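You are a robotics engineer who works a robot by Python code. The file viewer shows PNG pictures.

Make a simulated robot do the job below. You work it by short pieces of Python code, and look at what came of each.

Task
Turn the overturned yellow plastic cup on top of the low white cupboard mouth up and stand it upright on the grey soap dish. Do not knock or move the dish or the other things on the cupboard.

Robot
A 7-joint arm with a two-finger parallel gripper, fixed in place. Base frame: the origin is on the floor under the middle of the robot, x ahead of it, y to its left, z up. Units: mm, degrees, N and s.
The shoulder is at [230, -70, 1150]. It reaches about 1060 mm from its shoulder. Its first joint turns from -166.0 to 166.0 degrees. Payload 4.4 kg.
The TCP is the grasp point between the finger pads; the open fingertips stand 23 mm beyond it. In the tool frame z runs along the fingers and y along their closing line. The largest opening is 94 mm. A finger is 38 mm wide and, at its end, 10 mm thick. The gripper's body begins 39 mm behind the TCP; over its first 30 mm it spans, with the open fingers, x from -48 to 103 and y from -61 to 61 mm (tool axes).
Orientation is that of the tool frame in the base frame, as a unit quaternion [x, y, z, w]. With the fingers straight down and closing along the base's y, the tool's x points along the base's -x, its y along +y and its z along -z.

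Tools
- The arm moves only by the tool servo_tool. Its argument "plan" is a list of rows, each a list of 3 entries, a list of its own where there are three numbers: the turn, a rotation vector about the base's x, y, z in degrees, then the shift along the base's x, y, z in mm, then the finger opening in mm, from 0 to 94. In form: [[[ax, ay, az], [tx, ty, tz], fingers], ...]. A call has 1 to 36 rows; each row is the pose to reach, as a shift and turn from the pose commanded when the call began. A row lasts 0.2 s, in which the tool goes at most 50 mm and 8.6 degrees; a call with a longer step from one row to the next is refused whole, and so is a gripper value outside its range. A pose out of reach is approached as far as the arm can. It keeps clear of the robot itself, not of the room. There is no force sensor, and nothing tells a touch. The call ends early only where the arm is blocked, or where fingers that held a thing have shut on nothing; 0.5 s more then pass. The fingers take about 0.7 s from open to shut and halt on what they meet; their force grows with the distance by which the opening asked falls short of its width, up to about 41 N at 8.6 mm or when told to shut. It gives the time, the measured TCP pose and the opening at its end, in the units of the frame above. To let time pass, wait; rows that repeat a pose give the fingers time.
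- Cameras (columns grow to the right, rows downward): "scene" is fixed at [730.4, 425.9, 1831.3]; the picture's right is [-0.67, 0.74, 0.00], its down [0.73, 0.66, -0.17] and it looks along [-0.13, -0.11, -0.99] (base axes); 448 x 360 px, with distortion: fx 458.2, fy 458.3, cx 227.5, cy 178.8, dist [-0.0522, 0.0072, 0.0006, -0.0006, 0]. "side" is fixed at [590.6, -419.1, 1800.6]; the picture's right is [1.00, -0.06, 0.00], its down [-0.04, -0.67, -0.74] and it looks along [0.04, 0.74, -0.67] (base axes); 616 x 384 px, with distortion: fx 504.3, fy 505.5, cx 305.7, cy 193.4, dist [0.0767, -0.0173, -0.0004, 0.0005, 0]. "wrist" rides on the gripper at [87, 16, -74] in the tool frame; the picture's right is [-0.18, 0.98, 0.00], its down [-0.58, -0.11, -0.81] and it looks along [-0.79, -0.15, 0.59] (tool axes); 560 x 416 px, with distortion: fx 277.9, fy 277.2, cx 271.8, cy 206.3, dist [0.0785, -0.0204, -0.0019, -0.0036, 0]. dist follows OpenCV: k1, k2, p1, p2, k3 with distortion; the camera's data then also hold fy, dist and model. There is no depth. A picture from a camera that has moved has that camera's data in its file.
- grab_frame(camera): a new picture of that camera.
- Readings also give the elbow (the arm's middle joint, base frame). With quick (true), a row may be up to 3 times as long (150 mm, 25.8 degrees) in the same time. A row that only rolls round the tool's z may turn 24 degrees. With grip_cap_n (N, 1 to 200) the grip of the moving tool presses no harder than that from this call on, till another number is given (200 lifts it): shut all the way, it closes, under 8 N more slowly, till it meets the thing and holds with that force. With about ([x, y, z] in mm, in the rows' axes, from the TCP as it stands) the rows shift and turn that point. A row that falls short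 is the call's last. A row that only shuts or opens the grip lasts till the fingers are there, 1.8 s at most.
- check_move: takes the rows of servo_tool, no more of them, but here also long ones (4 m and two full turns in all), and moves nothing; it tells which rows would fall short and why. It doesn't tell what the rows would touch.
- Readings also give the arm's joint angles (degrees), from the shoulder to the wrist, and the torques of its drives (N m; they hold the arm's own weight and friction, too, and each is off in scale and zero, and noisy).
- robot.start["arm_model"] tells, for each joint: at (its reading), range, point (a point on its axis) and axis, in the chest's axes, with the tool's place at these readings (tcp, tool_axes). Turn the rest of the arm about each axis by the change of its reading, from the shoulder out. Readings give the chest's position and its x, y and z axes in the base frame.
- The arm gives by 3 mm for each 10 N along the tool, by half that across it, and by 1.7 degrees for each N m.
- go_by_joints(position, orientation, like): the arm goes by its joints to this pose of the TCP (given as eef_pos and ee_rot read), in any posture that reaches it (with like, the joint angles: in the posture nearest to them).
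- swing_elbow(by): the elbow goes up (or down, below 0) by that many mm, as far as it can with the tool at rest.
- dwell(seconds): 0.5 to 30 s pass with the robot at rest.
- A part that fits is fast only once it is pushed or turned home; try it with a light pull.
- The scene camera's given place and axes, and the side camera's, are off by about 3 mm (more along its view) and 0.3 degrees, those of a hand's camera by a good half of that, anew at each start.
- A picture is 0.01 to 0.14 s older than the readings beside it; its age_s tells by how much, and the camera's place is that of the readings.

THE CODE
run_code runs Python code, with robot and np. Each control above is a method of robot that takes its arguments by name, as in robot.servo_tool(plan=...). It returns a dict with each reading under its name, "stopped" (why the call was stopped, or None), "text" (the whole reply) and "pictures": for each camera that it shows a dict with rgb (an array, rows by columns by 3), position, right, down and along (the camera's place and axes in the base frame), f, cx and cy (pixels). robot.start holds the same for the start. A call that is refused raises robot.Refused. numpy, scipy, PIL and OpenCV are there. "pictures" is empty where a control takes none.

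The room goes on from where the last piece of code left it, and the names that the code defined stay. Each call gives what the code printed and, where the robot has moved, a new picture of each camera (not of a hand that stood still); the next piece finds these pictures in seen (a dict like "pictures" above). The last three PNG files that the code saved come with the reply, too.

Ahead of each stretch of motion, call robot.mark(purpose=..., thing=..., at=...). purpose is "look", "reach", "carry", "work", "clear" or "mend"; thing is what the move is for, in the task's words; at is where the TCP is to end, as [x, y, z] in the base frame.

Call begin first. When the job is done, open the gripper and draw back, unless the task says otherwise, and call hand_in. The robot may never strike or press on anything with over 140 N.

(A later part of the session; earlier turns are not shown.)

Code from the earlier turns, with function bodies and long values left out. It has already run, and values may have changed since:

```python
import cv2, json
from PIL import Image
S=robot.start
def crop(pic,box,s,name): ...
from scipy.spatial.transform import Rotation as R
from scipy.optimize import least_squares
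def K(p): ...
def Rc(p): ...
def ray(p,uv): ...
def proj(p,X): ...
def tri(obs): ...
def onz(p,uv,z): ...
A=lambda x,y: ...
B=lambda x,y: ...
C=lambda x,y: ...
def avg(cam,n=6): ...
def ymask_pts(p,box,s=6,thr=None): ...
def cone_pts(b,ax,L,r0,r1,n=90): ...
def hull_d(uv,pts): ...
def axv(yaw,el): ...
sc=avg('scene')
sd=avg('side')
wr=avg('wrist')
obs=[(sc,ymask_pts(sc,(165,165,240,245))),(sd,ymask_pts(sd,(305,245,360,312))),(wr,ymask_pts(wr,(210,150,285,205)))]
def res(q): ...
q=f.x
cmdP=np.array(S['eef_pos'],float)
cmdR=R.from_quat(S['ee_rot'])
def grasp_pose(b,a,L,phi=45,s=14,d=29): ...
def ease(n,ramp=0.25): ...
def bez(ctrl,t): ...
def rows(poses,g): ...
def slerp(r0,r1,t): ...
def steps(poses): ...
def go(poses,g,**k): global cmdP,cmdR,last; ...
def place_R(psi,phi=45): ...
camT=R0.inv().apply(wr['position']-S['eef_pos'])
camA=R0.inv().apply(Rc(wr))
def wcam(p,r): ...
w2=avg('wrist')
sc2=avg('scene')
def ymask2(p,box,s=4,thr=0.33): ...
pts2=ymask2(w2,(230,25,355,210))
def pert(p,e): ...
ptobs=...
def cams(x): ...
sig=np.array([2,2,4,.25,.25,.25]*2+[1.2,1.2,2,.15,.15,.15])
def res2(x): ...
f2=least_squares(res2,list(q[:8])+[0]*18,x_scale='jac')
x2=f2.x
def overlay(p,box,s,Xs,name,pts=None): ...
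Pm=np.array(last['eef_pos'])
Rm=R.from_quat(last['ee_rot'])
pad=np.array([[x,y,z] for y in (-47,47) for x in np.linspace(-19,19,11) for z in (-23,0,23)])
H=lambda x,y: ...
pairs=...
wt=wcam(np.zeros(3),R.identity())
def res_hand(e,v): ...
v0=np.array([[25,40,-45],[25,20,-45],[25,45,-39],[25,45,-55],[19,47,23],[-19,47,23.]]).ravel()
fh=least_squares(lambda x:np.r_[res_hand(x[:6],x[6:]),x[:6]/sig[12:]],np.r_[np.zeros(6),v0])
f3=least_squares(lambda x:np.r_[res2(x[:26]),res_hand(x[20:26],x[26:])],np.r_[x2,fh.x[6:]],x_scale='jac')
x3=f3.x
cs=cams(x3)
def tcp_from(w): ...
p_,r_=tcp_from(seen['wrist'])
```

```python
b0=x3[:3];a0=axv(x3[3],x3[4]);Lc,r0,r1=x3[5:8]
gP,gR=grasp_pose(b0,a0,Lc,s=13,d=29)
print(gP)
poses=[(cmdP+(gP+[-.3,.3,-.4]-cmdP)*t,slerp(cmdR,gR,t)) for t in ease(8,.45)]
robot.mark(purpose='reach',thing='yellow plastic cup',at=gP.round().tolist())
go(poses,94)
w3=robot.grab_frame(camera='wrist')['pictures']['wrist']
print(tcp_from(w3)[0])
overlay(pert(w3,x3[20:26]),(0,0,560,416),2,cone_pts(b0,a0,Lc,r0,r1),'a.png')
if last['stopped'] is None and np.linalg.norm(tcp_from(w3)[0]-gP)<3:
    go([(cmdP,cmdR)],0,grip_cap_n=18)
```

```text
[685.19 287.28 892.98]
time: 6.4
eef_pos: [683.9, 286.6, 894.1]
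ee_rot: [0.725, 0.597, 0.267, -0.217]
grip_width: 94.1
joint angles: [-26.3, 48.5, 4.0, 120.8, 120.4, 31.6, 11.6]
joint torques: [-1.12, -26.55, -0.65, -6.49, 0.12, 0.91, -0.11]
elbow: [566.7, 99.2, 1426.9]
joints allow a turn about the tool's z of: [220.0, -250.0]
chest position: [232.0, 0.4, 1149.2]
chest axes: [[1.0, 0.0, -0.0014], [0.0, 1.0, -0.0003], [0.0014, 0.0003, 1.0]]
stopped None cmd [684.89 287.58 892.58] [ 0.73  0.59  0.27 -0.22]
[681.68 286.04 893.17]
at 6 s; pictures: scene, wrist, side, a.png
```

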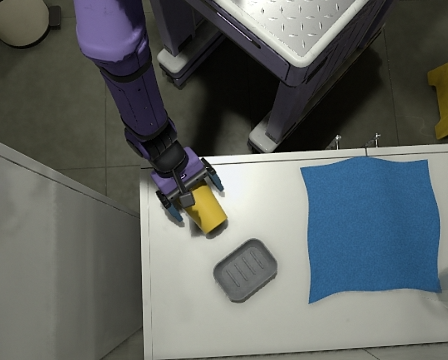

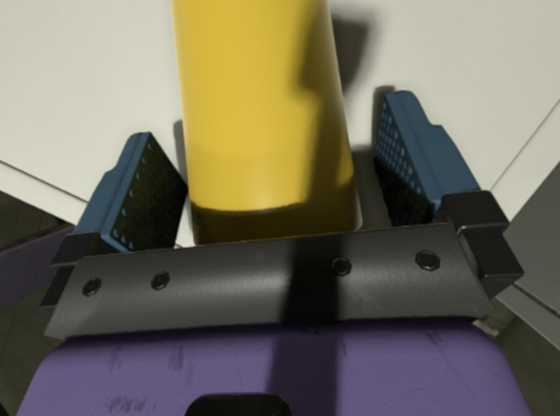

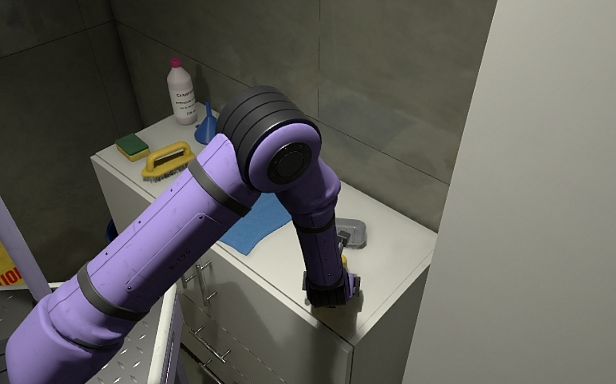

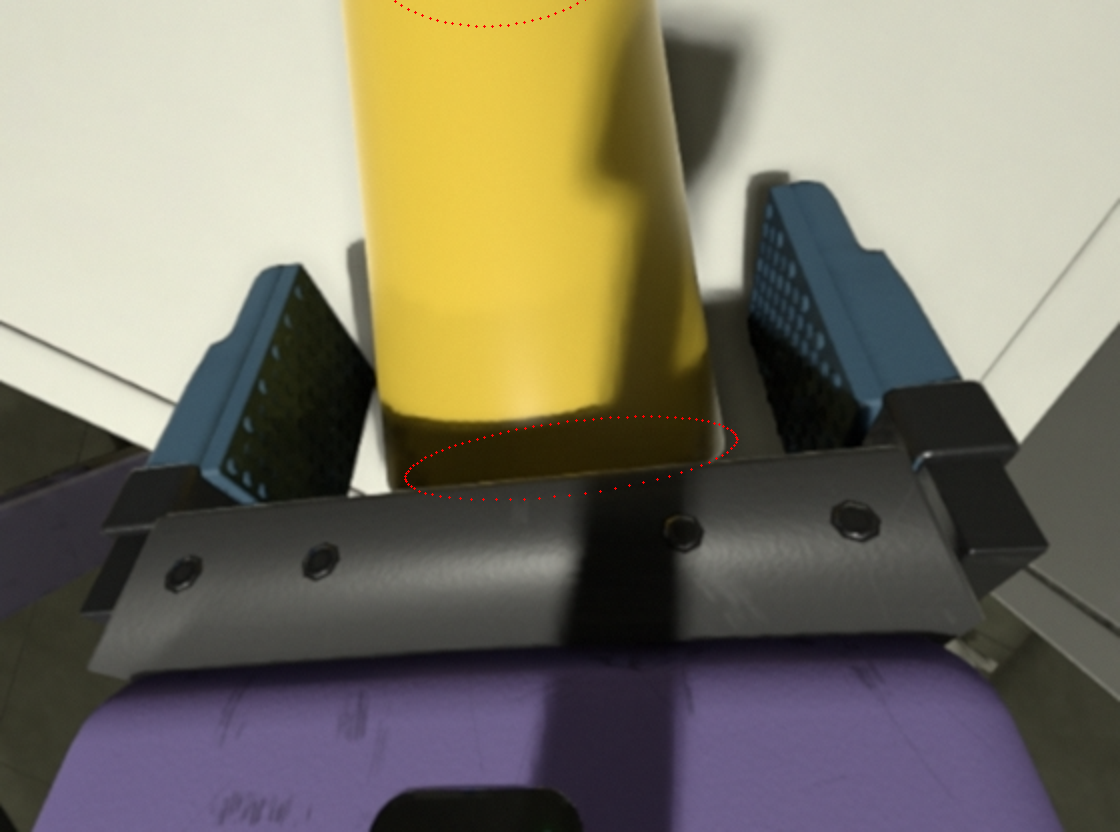

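```python
wT=pert(wt,x3[20:26])
w3=avg('wrist')
def side_edges(rgb,rows_,cx=270):
    im=cv2.GaussianBlur(rgb.astype(np.float32),(0,0),.6)
    y=(im[...,0]+im[...,1])/2-im[...,2];out=[]
    for v in rows_:
        for sg in (-1,1):
            u=cx
            while 8<u<550 and y[v,u]>28:u+=sg
            hi=y[v,u-7*sg];lo=y[v,u+3*sg];th=(hi+lo)/2
            if hi-lo<25: continue
            u=u-7*sg
            while y[v,u+sg]>th:u+=sg
            out.append([u+sg*(y[v,u]-th)/(y[v,u]-y[v,u+sg]),v])
    return np.array(out)
e3=side_edges(w3['rgb'],range(4,180,6))
bt=cmdR.inv().apply(b0-cmdP);at=cmdR.inv().apply(a0);print(bt,at)
d=hull_d(proj(wT,cone_pts(bt,at,Lc,r0,r1)),e3);print(d[e3[:,0]<270],d[e3[:,0]>270])
def cone_full(b,a): return np.vstack([cone_pts(b+a*Lc*t,a,Lc*.1,r0+(r1-r0)*t,r0+(r1-r0)*(t+.1)) for t in (0,.2,.4,.6,.8,.9)])
c=dict(wT);c['rgb']=w3['rgb'];overlay(c,(0,0,560,416),2,cone_full(bt,at),'a.png',e3)
```

```text
[50.01  0.35 62.47] [-0.71 -0.   -0.71]
[ 0.19  0.04  0.02 -0.12  0.12  0.02  0.21  0.08  0.21  0.17  0.06  0.24  0.11  0.27  0.16  0.11  0.25  0.2   0.33  0.35  0.62  0.7   0.7   0.83
  0.85  1.1   1.24  1.49  1.73  1.97] [ 1.67  1.84  2.04  2.27  2.06  1.97  1.99  1.83  1.75  1.59  1.36  1.02  0.94  1.    0.95  0.86  0.31  0.53  0.36  0.17  0.16 -0.11 -0.25 -0.32
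 -0.06  0.38  0.49  0.44 -0.22 -2.49]
at 6 s; pictures: a.png
```

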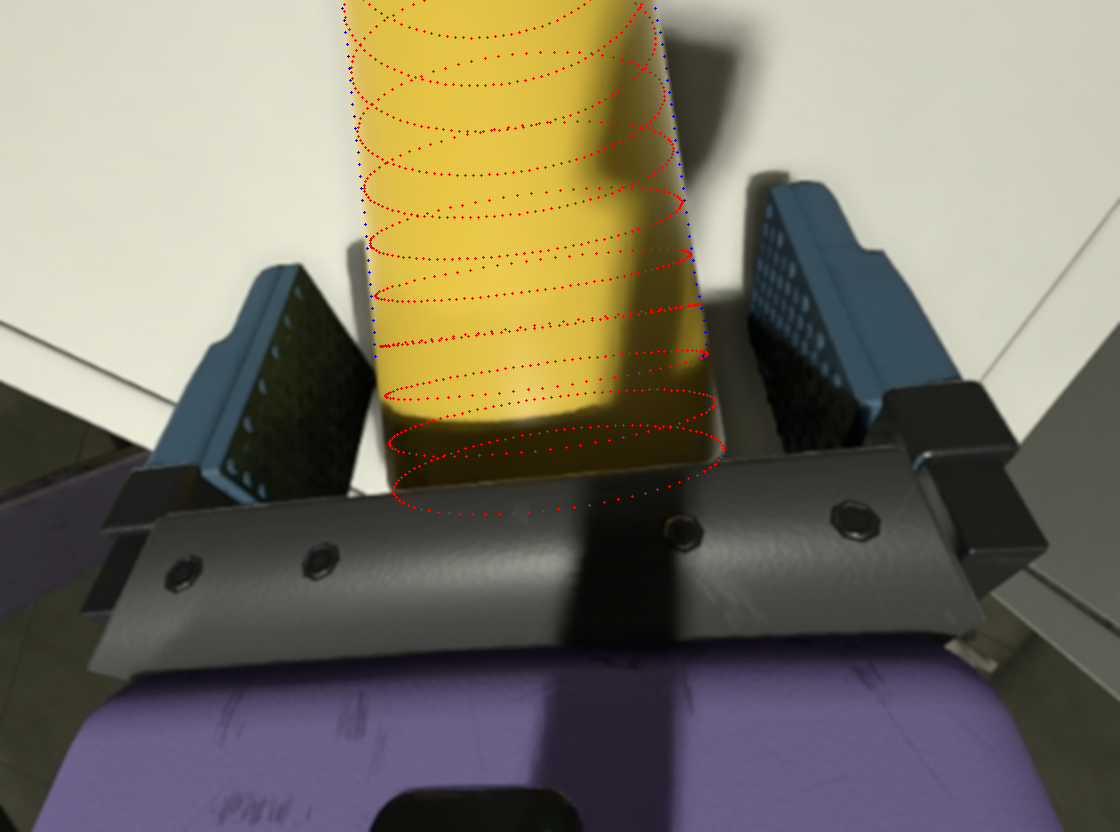

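```python
go([(cmdP,cmdR)],0,grip_cap_n=18)
w4=avg('wrist',3)
c=dict(wT);c['rgb']=w4['rgb'];overlay(c,(0,0,560,416),2,cone_full(bt,at),'a.png')
# dish outline fit
def dish_pts(p,box,s=6):
    x0,y0,x1,y1=box
    im=cv2.resize(p['rgb'][y0:y1,x0:x1].astype(np.float32),None,fx=s,fy=s,interpolation=cv2.INTER_CUBIC)
    return im
def rrect(c,yaw,a,b,r,z,n=12):
    pts=[]
    for k,(sx,sy) in enumerate([(1,1),(-1,1),(-1,-1),(1,-1)]):
        t=np.radians(90*k+np.linspace(0,90,n));pts+=list(np.c_[sx*(a-r)+r*np.cos(t),sy*(b-r)+r*np.sin(t)])
    pts=np.array(pts);y=np.radians(yaw);pts=pts@np.array([[np.cos(y),np.sin(y)],[-np.sin(y),np.cos(y)]])+c
    return np.c_[pts,np.full(len(pts),z)]
def enh(p,box,s,name):
    im=p['rgb'][box[1]:box[3],box[0]:box[2]].astype(np.float32)
    im=np.clip((im-40)*1.9,0,255).astype(np.uint8)
    Image.fromarray(im).resize((im.shape[1]*s,im.shape[0]*s),Image.BICUBIC).save(name)
enh(sc,(205,230,285,310),12,'b.png');enh(sd,(310,210,375,255),16,'c.png')
```

```text
time: 8.4
eef_pos: [683.7, 286.9, 894.1]
ee_rot: [0.726, 0.596, 0.263, -0.218]
grip_width: 72.7
joint angles: [-26.2, 48.5, 4.2, 120.8, 119.9, 31.4, 12.1]
joint torques: [-1.42, -26.25, -1.43, -6.11, 0.18, 0.75, -0.11]
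elbow: [567.3, 95.5, 1426.6]
joints allow a turn about the tool's z of: [220.0, -250.0]
chest position: [232.0, 0.4, 1149.2]
chest axes: [[1.0, 0.0, -0.0014], [0.0, 1.0, -0.0003], [0.0014, 0.0003, 1.0]]
stopped None cmd [684.89 287.58 892.58] [ 0.73  0.59  0.27 -0.22]
at 8 s; pictures: scene, wrist, side, a.png, b.png, c.png
```

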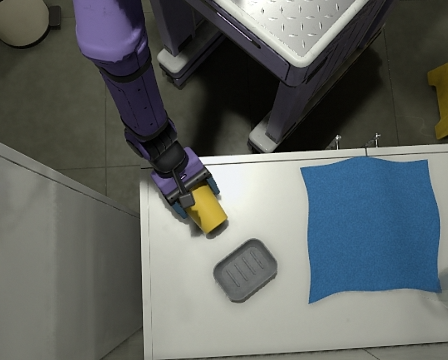

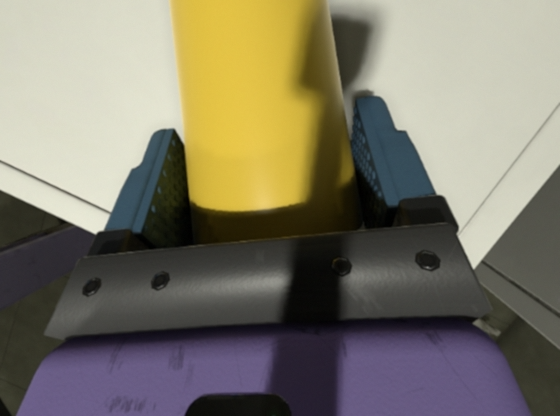

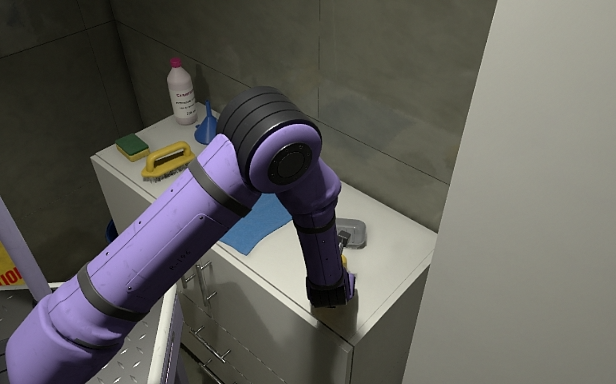

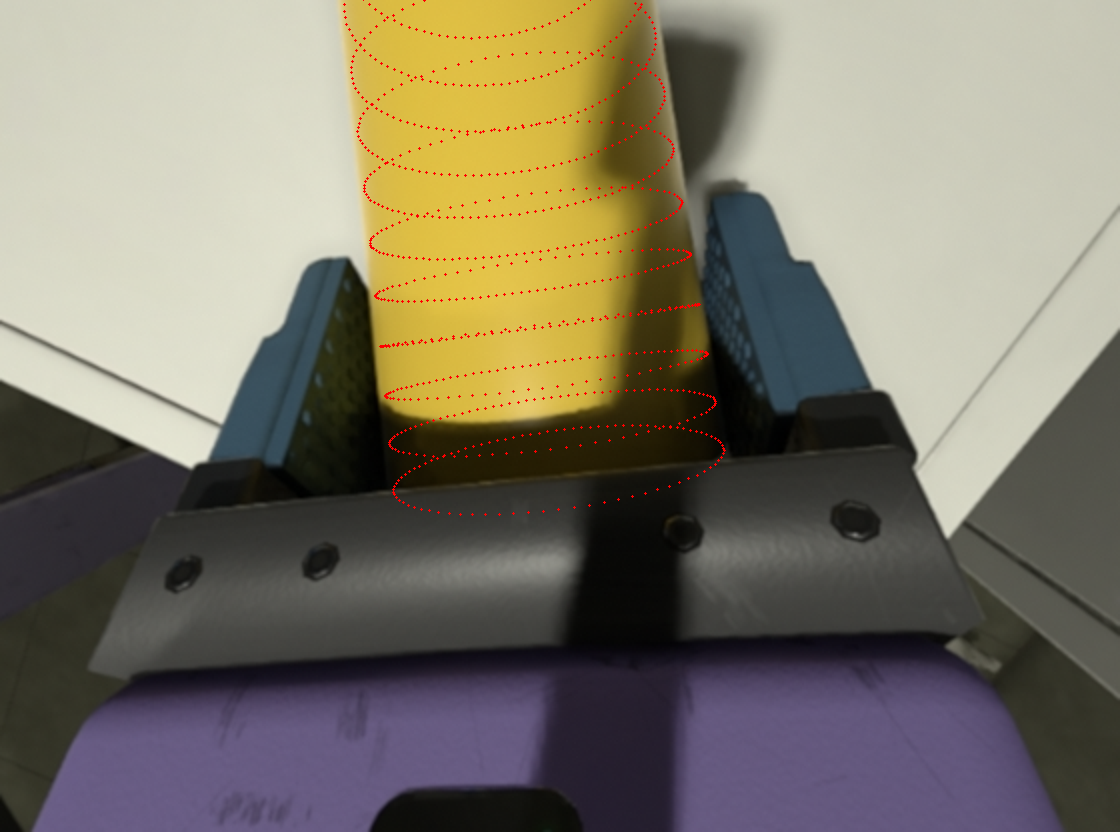

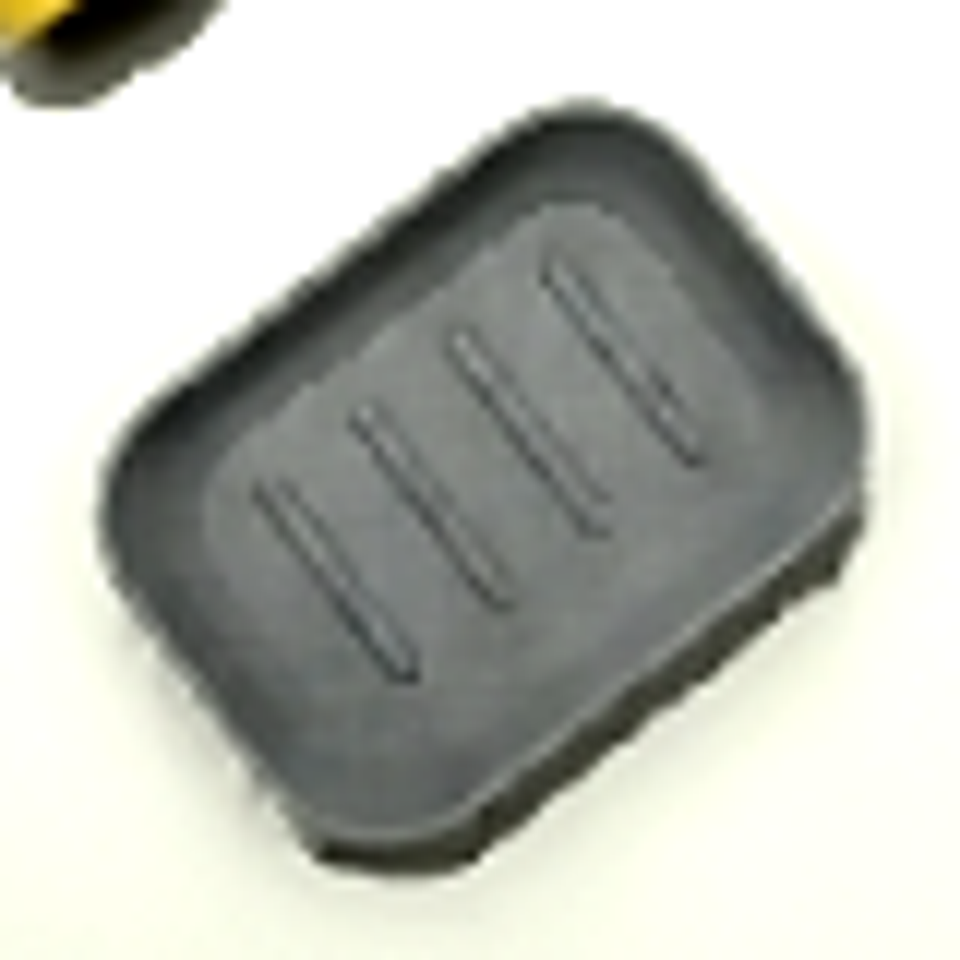

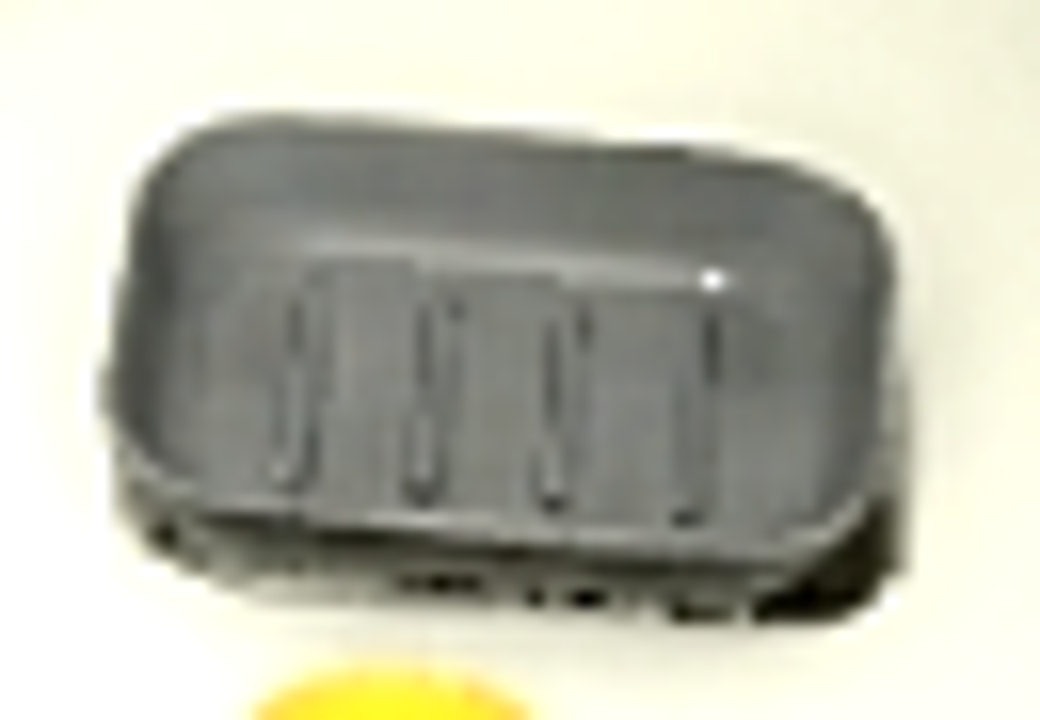

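```python
am=S['arm_model'];ch=np.array(S['chest position'])
def fk(qd):
    Rr=np.eye(3);t=np.zeros(3);pts=[]
    for i in range(7):
        p=np.array(am['point'][i]);a=np.array(am['axis'][i]);a=a/np.linalg.norm(a)
        pts.append(Rr@p+t+ch)
        Ri=R.from_rotvec(a*np.radians(qd[i]-am['at'][i])).as_matrix()
        t=Rr@(p-Ri@p)+t;Rr=Rr@Ri
    return Rr@am['tcp']+t+ch,R.from_matrix(Rr@np.array(am['tool_axes']).T),pts
def ik(p,r,q0):
    def f(x):
        P_,R_,_=fk(x);return np.r_[P_-p,(R_*r.inv()).as_rotvec(degrees=True)*5,(x-q0)*np.array([.1,.1,.1,.1,.05,.05,.05])]
    return least_squares(f,q0).x
qn=np.array(last['joint angles']);print(fk(qn)[0])
A2=lambda x,y:(205+(x+.5)/12-.5,230+(y+.5)/12-.5)
B2=lambda x,y:(310+(x+.5)/16-.5,210+(y+.5)/16-.5)
ends=[(268,487),(407,675),(365,412),(503,602),(460,335),(598,528),(555,262),(695,455)]
Dc=np.mean([onz(cs[0],A2(*e),855) for e in ends],0);print('dish',Dc)
for a_,b_ in [((268,487),(688,512)),((365,412),(553,497)),((460,335),(421,487)),((555,262),(290,475))]:
    print(tri([(cs[0],A2(*a_)),(cs[1],B2(*b_))]))
print('rim centre',tri([(cs[0],A2(484,472)),(cs[1],B2(500,338)),(cs[2],C(838,337))]))
pR=place_R(0);bt=np.array([50.,0,62.7])
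baseT=np.array([Dc[0],Dc[1],856+32.]);pP=baseT-pR.apply(bt);print(pP)
N=26;T=ease(N)
sm=lambda t:np.interp(t,np.linspace(.06,.93,41),np.r_[0,ease(40,.15)])
poses2=[(bez([cmdP,cmdP+[0,0,150],pP+[-8,-30,90],pP],t),slerp(cmdR,pR,sm(t))) for t in T]
print(steps(poses2))
cupT=cone_pts(bt,at,Lc,r0,r1);handT=np.array([[x,y,z] for x in(-48,110) for y in(-61,61) for z in (-39,-100)])
qq=qn.copy()
for p,r in poses2:
    qq=ik(p,r,qq);cw=p+r.apply(cupT);hw=p+r.apply(handT)
    print(p.round(),qq.round(),'cup low',cw[:,2].min().round(),'cup maxy',cw[:,1].max().round(),'hand low',hw[:,2].min().round())
print(robot.check_move(plan=rows(poses2,0))['text'])
```

```text
[683.14 287.27 895.18]
dish [727.81 468.37 855.  ]
(array([755.01, 442.68, 854.46]), [[0.0, -0.0], [0.0, 0.0]])
(array([734.  , 446.66, 854.88]), [[0.0, -0.0], [0.0, 0.0]])
(array([713.14, 450.13, 854.72]), [[-0.1, 0.0], [-0.1, 0.0]])
(array([692.55, 454.12, 854.45]), [[-0.1, 0.1], [-0.1, 0.0]])
rim centre (array([727.56, 469.55, 867.04]), [[0.5, 0.2], [0.1, 0.2], [-0.3, 0.2]])
[718.83 468.37 967.69]
(np.float64(17.546707679128808), np.float64(8.614370753753034))
[685. 288. 894.] [-26.  49.   4. 121. 120.  32.  12.] cup low 851.0 cup maxy 371.0 hand low 893.0
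[685. 288. 900.] [-26.  48.   4. 121. 120.  31.  13.] cup low 856.0 cup maxy 371.0 hand low 898.0
[685. 288. 908.] [-26.  47.   4. 121. 119.  31.  14.] cup low 865.0 cup maxy 371.0 hand low 907.0
[685. 289. 919.] [-26.  46.   5. 121. 117.  30.  16.] cup low 876.0 cup maxy 372.0 hand low 918.0
[686. 292. 933.] [-26.  44.   5. 121. 115.  29.  18.] cup low 889.0 cup maxy 375.0 hand low 932.0
[686. 296. 948.] [-26.  42.   5. 121. 111.  26.  20.] cup low 902.0 cup maxy 378.0 hand low 947.0
[687. 302. 965.] [-27.  40.   6. 120. 103.  21.  23.] cup low 914.0 cup maxy 384.0 hand low 963.0
[689. 311. 979.] [-29.  38.   6. 119.  91.  16.  30.] cup low 922.0 cup maxy 392.0 hand low 978.0
[691. 320. 991.] [-33.  37.   4. 117.  75.  13.  41.] cup low 929.0 cup maxy 402.0 hand low 992.0
[ 692.  331. 1001.] [-39.  36.  -1. 115.  58.  13.  53.] cup low 933.0 cup maxy 411.0 hand low 1005.0
[ 694.  342. 1009.] [-46.  36.  -7. 113.  44.  13.  63.] cup low 937.0 cup maxy 420.0 hand low 1017.0
[ 697.  354. 1016.] [-52.  36. -12. 111.  31.  14.  71.] cup low 938.0 cup maxy 429.0 hand low 1028.0
[ 699.  367. 1020.] [-57.  37. -17. 109.  20.  15.  77.] cup low 939.0 cup maxy 438.0 hand low 1029.0
[ 701.  380. 1023.] [-62.  39. -21. 107.  11.  15.  82.] cup low 939.0 cup maxy 446.0 hand low 1019.0
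[ 704.  392. 1023.] [-66.  40. -24. 106.   2.  16.  85.] cup low 937.0 cup maxy 453.0 hand low 1009.0
[ 706.  405. 1022.] [-70.  43. -27. 104.  -6.  16.  88.] cup low 935.0 cup maxy 460.0 hand low 997.0
[ 708.  417. 1019.] [-73.  45. -30. 103. -13.  16.  90.] cup low 932.0 cup maxy 465.0 hand low 985.0
[ 710.  429. 1014.] [-77.  47. -33. 101. -21.  16.  92.] cup low 929.0 cup maxy 470.0 hand low 973.0
[ 713.  439. 1008.] [-80.  50. -36. 100. -28.  15.  94.] cup low 924.0 cup maxy 475.0 hand low 961.0
[ 714.  449. 1000.] [-82.  53. -39.  99. -33.  14.  96.] cup low 918.0 cup maxy 484.0 hand low 950.0
[716. 456. 991.] [-83.  55. -40.  98. -35.  14.  97.] cup low 911.0 cup maxy 492.0 hand low 941.0
[717. 461. 983.] [-83.  56. -39.  98. -35.  14.  97.] cup low 904.0 cup maxy 497.0 hand low 933.0
[718. 465. 977.] [-83.  57. -39.  97. -35.  14.  98.] cup low 897.0 cup maxy 501.0 hand low 927.0
[718. 467. 972.] [-83.  58. -39.  96. -35.  14.  98.] cup low 892.0 cup maxy 503.0 hand low 922.0
[719. 468. 969.] [-82.  58. -39.  96. -35.  14.  98.] cup low 889.0 cup maxy 504.0 hand low 919.0
[719. 468. 968.] [-82.  58. -39.  96. -35.  14.  98.] cup low 888.0 cup maxy 504.0 hand low 917.0
every row is in reach
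at 8 s; pictures: scene, wrist, side
```

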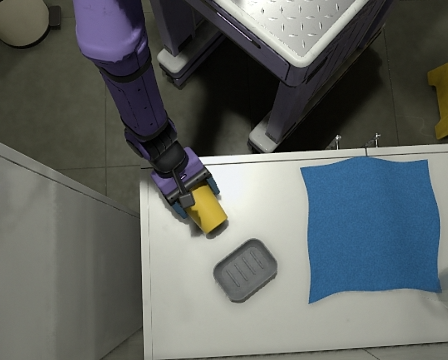

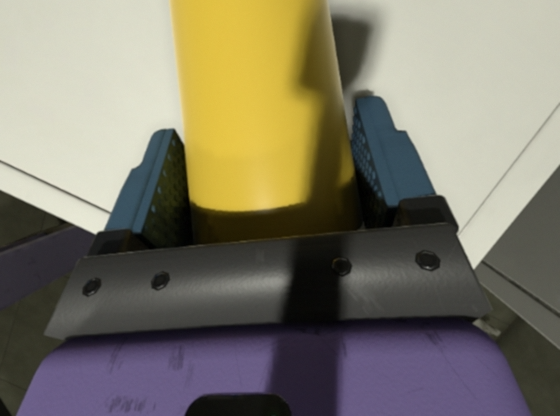

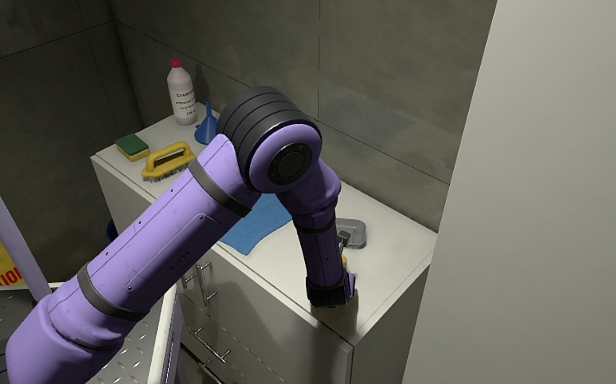

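```python
T=ease(28)
poses2=[(bez([cmdP,cmdP+[0,0,150],pP+[-8,-30,90],pP],t),slerp(cmdR,pR,sm(t))) for t in T]
print(steps(poses2))
robot.mark(purpose='carry',thing='yellow plastic cup',at=(pP-[0,0,32]).round().tolist())
go(poses2,0)
w5=avg('wrist',4);sc5=avg('scene');sd5=avg('side')
c=dict(wT);c['rgb']=w5['rgb'];overlay(c,(0,0,560,416),2,cone_full(bt,at),'a.png')
cw=cmdP+cmdR.apply(cupT)
overlay(pert(sc5,x3[8:14]),(200,215,300,315),9,cw,'b.png');overlay(pert(sd5,x3[14:20]),(295,160,385,260),9,cw,'c.png')
```

```text
(np.float64(15.823371635681639), np.float64(8.01483579286912))
time: 14.6
eef_pos: [717.7, 468.7, 970.0]
ee_rot: [-0.001, 0.923, 0.0, 0.385]
grip_width: 72.7
joint angles: [-89.7, 64.1, -51.4, 96.5, 14.9, 11.5, 55.1]
joint torques: [-0.76, -29.63, -10.42, -7.55, -0.11, -0.27, -0.06]
elbow: [261.8, 361.5, 1329.8]
joints allow a turn about the tool's z of: [160.0, -300.0]
chest position: [231.6, -0.0, 1149.4]
chest axes: [[1.0, 0.0, -0.0011], [0.0, 1.0, -0.0009], [0.0011, 0.0009, 1.0]]
stopped None cmd [718.83 468.37 967.69] [0.   0.92 0.   0.38]
at 15 s; pictures: scene, wrist, side, a.png, b.png, c.png
```

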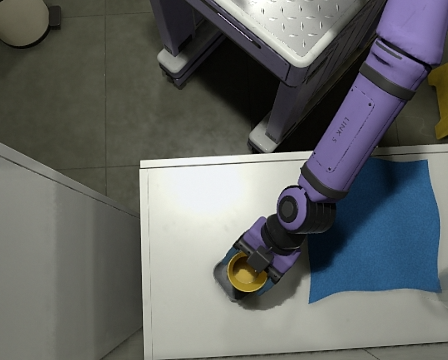

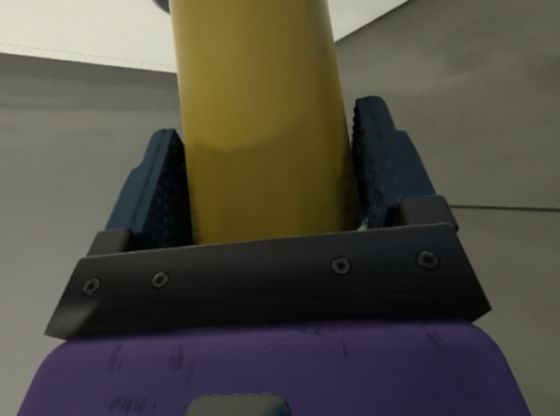

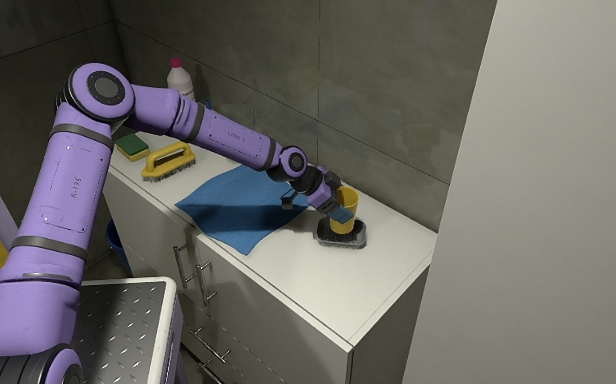

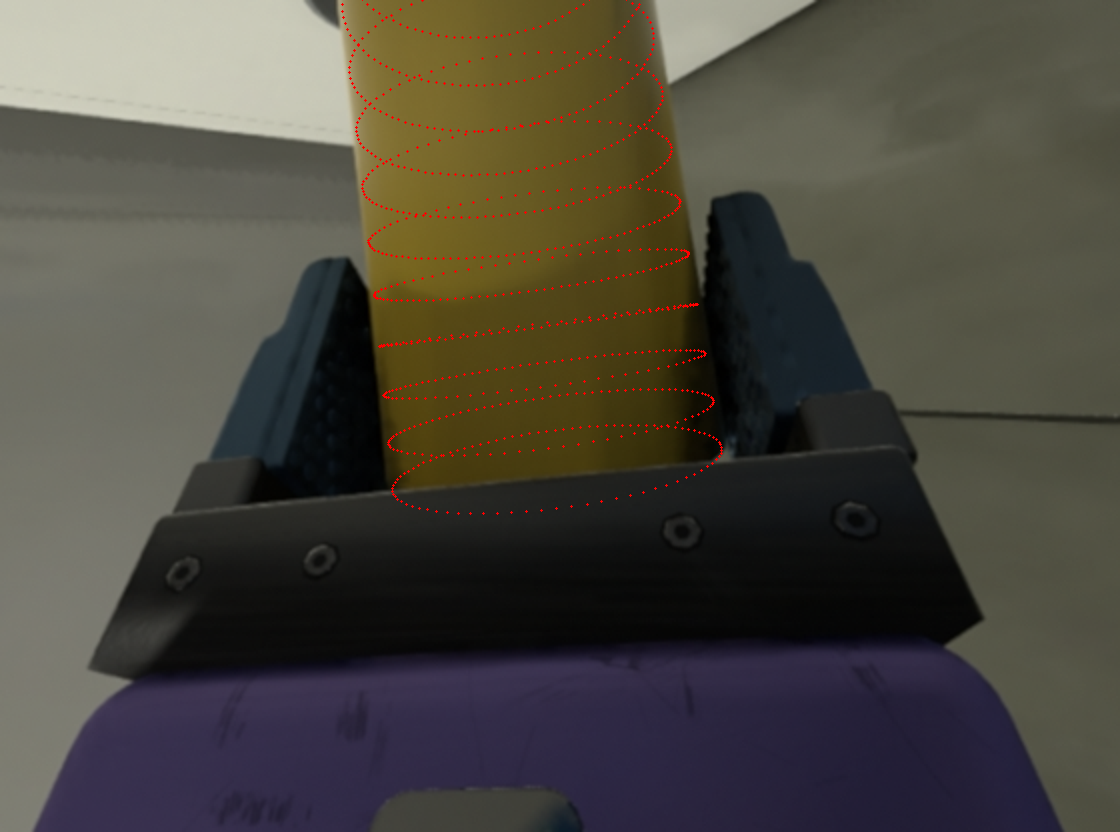

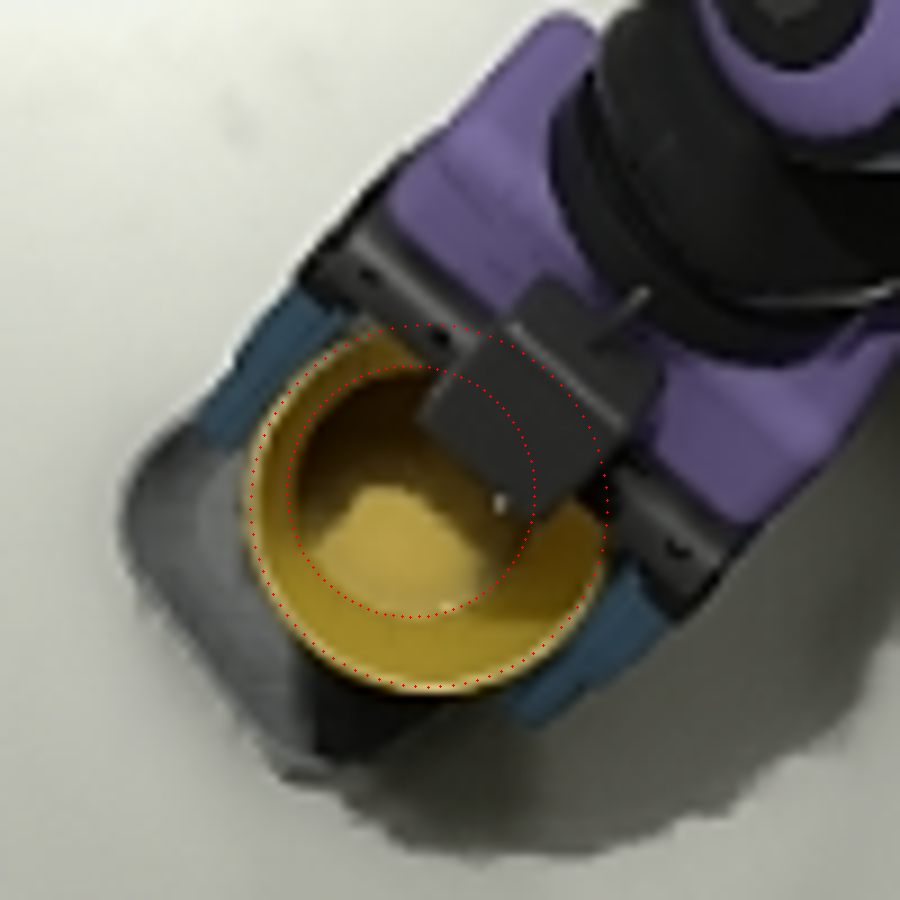

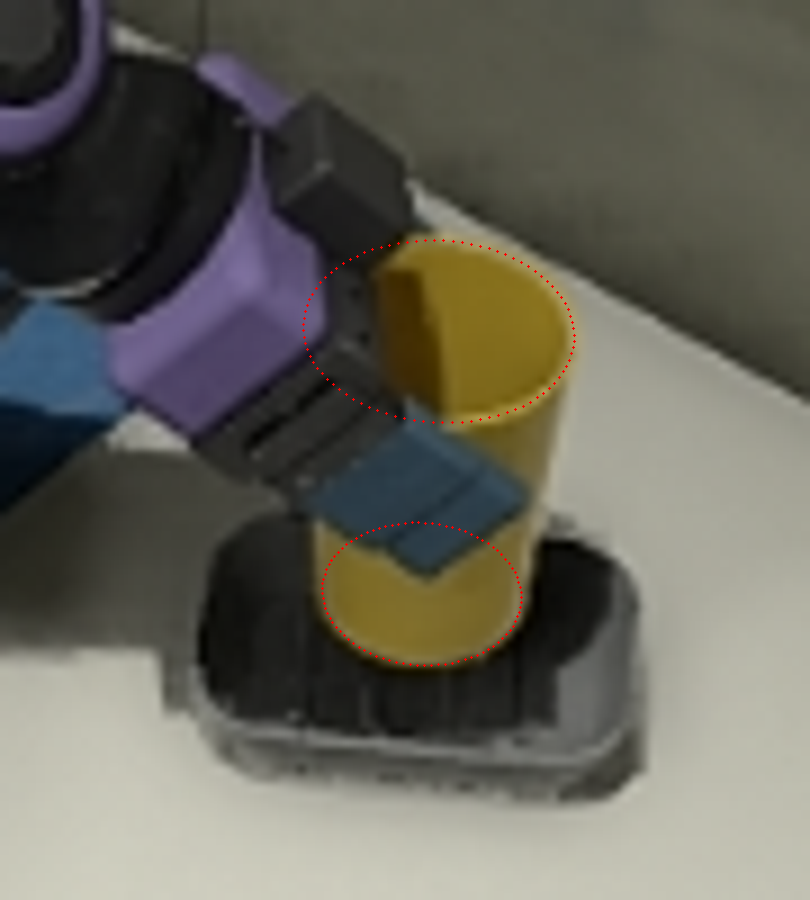

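```python
tgt=cmdP+[-.4,0,-32.8]
robot.mark(purpose='carry',thing='yellow plastic cup',at=tgt.round().tolist())
go([(cmdP+(tgt-cmdP)*t,cmdR) for t in (.1,.32,.56,.75,.88,.96,1)],0)
w6=avg('wrist',4);sc6=avg('scene');sd6=avg('side')
c=dict(wT);c['rgb']=w6['rgb'];overlay(c,(0,0,560,416),2,cone_full(bt,at),'a.png')
cw=cmdP+cmdR.apply(cupT)
overlay(pert(sc6,x3[8:14]),(200,215,300,315),9,cw,'b.png');overlay(pert(sd6,x3[14:20]),(295,160,385,260),9,cw,'c.png')
```

```text
time: 16.3
eef_pos: [717.3, 468.3, 940.5]
ee_rot: [0.0, 0.921, 0.0, 0.389]
grip_width: 72.7
joint angles: [-89.4, 67.0, -50.6, 96.0, 15.9, 9.7, 56.3]
joint torques: [-1.83, -24.8, -7.32, -5.31, 0.2, 0.19, -0.08]
elbow: [268.6, 367.8, 1310.1]
joints allow a turn about the tool's z of: [160.0, -300.0]
chest position: [231.3, -0.2, 1149.4]
chest axes: [[1.0, 0.0, -0.0008], [0.0, 1.0, -0.0007], [0.0008, 0.0007, 1.0]]
stopped None cmd [718.43 468.37 934.89] [0.   0.92 0.   0.38]
at 16 s; pictures: scene, wrist, side, a.png, b.png, c.png
```

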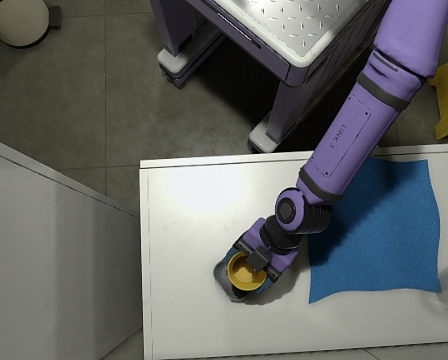

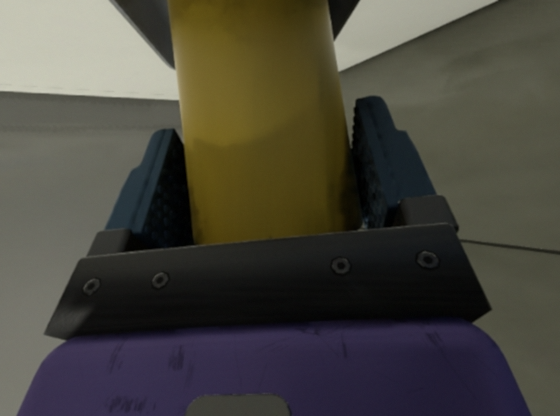

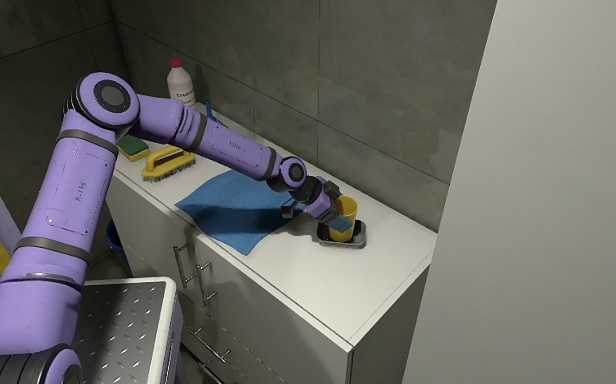

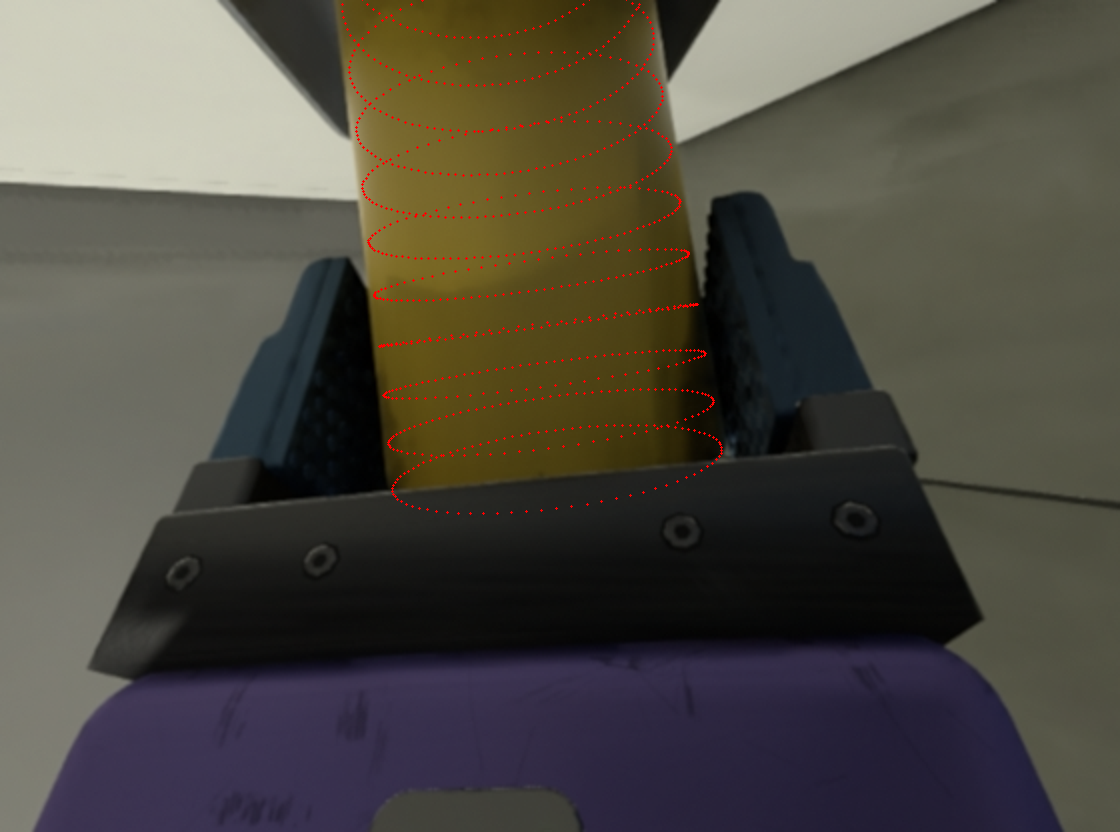

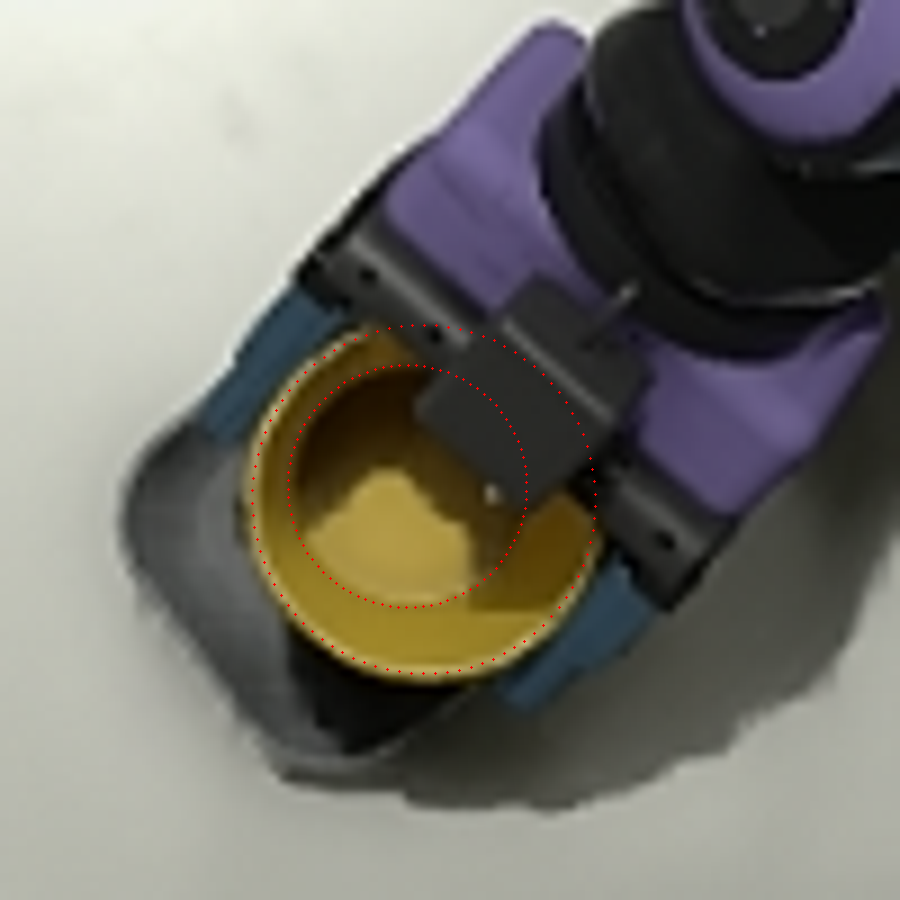

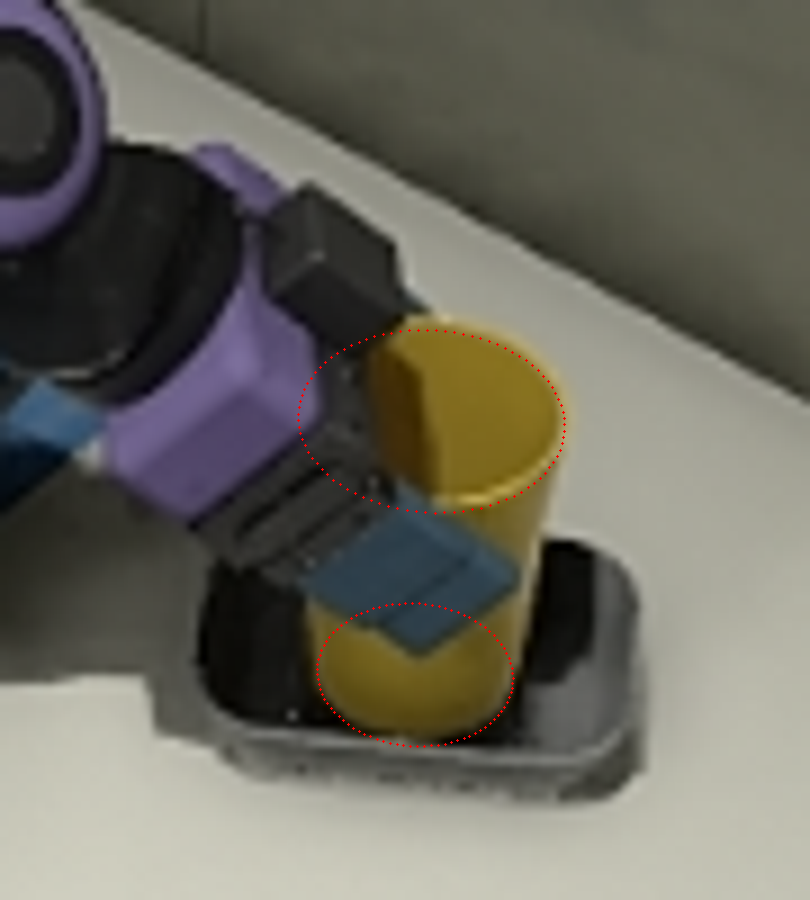

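```python
endP=cmdP+[-110,0,135]
robot.mark(purpose='clear',thing='yellow plastic cup',at=endP.round().tolist())
p1=cmdP+[0,0,2.5]
go([(p1,cmdR),(p1,cmdR)],[0,94])
sc7=avg('scene');sd7=avg('side')
cw=cone_pts(np.array([Dc[0],Dc[1],859.]),np.array([0,0,1.]),Lc,r0,r1)
overlay(pert(sc7,x3[8:14]),(200,215,300,315),9,cw,'b.png');overlay(pert(sd7,x3[14:20]),(295,160,385,260),9,cw,'c.png')
```

```text
time: 17.0
eef_pos: [717.9, 468.1, 937.7]
ee_rot: [-0.001, 0.923, 0.0, 0.384]
grip_width: 93.5
joint angles: [-89.0, 66.7, -50.2, 95.9, 15.8, 9.8, 56.0]
joint torques: [-0.38, -29.16, -10.54, -6.14, -0.11, -0.32, -0.09]
elbow: [268.8, 368.4, 1310.1]
joints allow a turn about the tool's z of: [160.0, -300.0]
chest position: [231.6, 0.1, 1149.4]
chest axes: [[1.0, 0.0, -0.0011], [0.0, 1.0, -0.0009], [0.0011, 0.0009, 1.0]]
stopped None cmd [718.43 468.37 937.39] [0.   0.92 0.   0.38]
at 17 s; pictures: scene, wrist, side, b.png, c.png
```

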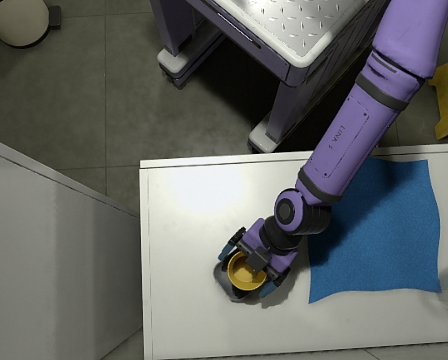

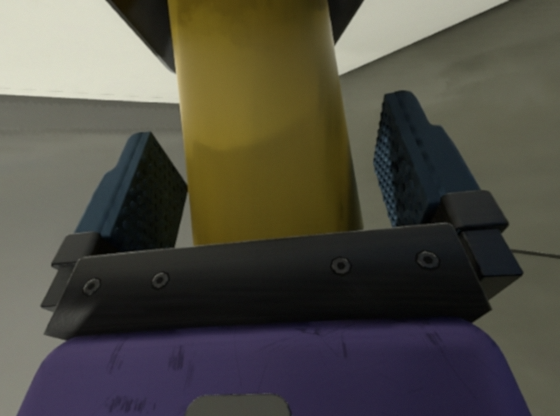

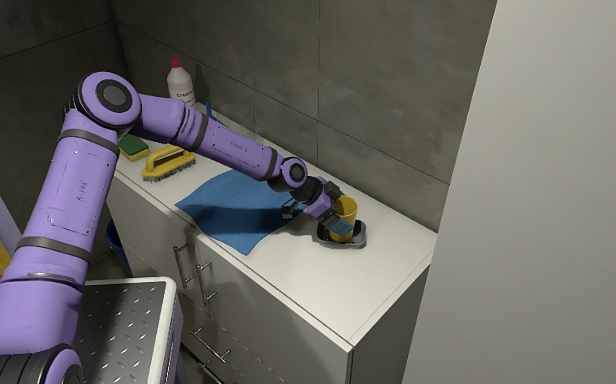

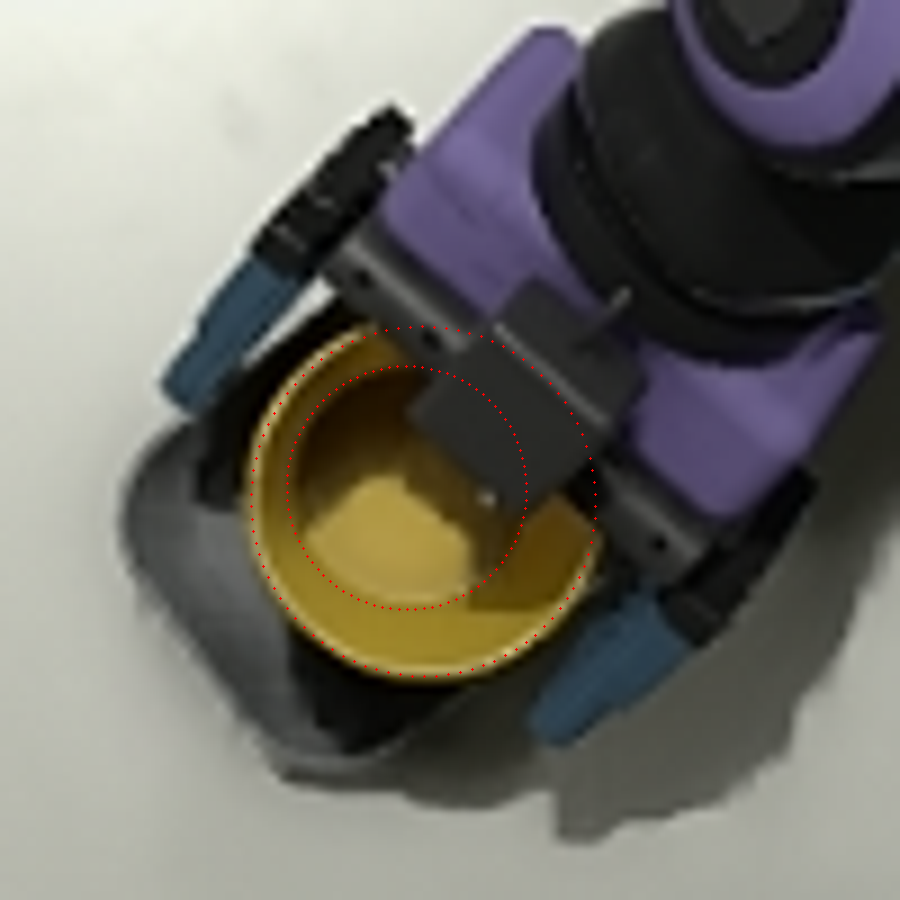

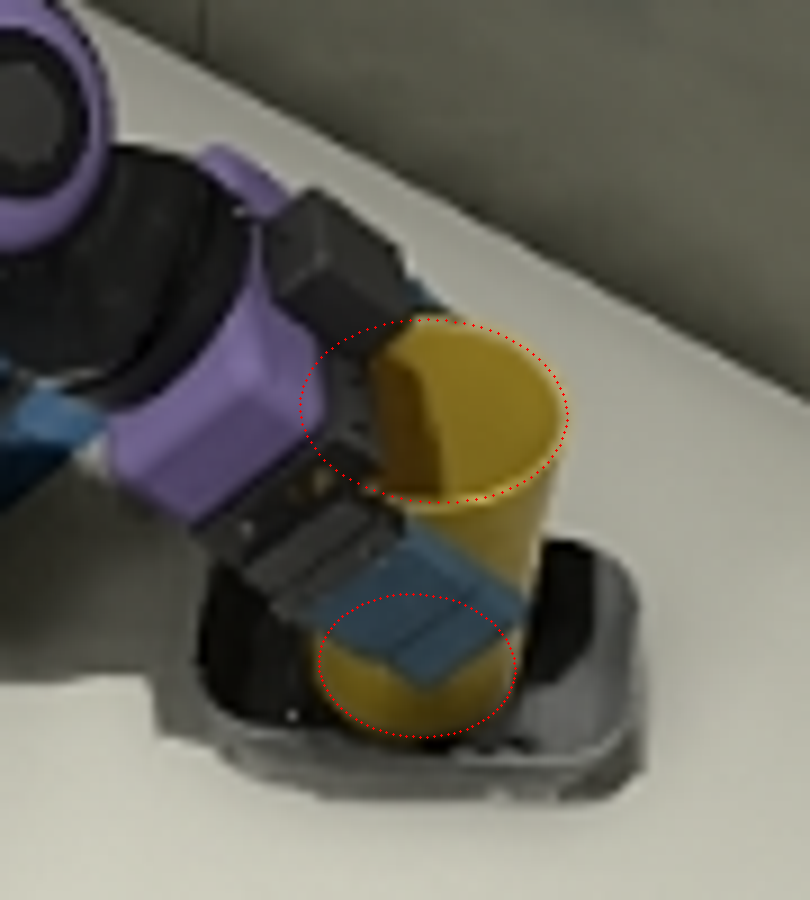

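```python
robot.mark(purpose='clear',thing='yellow plastic cup',at=endP.round().tolist())
go([(cmdP+(endP-cmdP)*t,cmdR) for t in ease(9,.45)],94)
sc8=avg('scene');sd8=avg('side')
overlay(pert(sd8,x3[14:20]),(295,160,385,260),9,cw,'c.png')
bx=(200,225,295,315)
im=np.hstack([np.array(Image.fromarray(p['rgb']).crop(bx).resize((95*7,90*7),Image.BICUBIC)) for p in (sc,sc8)]);Image.fromarray(im).save('b.png')
bx=(80,40,440,300)
im=np.hstack([np.array(Image.fromarray(p['rgb']).crop(bx).resize((720,520),Image.BICUBIC)) for p in (sd,sd8)]);Image.fromarray(im).save('a.png')
```

```text
time: 20.9
eef_pos: [607.8, 467.7, 1071.0]
ee_rot: [-0.001, 0.923, 0.0, 0.384]
grip_width: 93.5
joint angles: [-86.3, 39.6, -28.6, 106.7, -55.0, 28.3, 114.0]
joint torques: [-0.44, -26.16, -5.82, -11.02, -0.31, 0.45, -0.07]
elbow: [270.8, 255.2, 1485.0]
joints allow a turn about the tool's z of: [0.0, -300.0]
chest position: [231.6, -0.1, 1149.4]
chest axes: [[1.0, 0.0, -0.001], [0.0, 1.0, -0.0008], [0.001, 0.0008, 1.0]]
stopped None cmd [ 608.43  468.37 1069.89] [0.   0.92 0.   0.38]
at 21 s; pictures: scene, wrist, side, c.png, b.png, a.png
```

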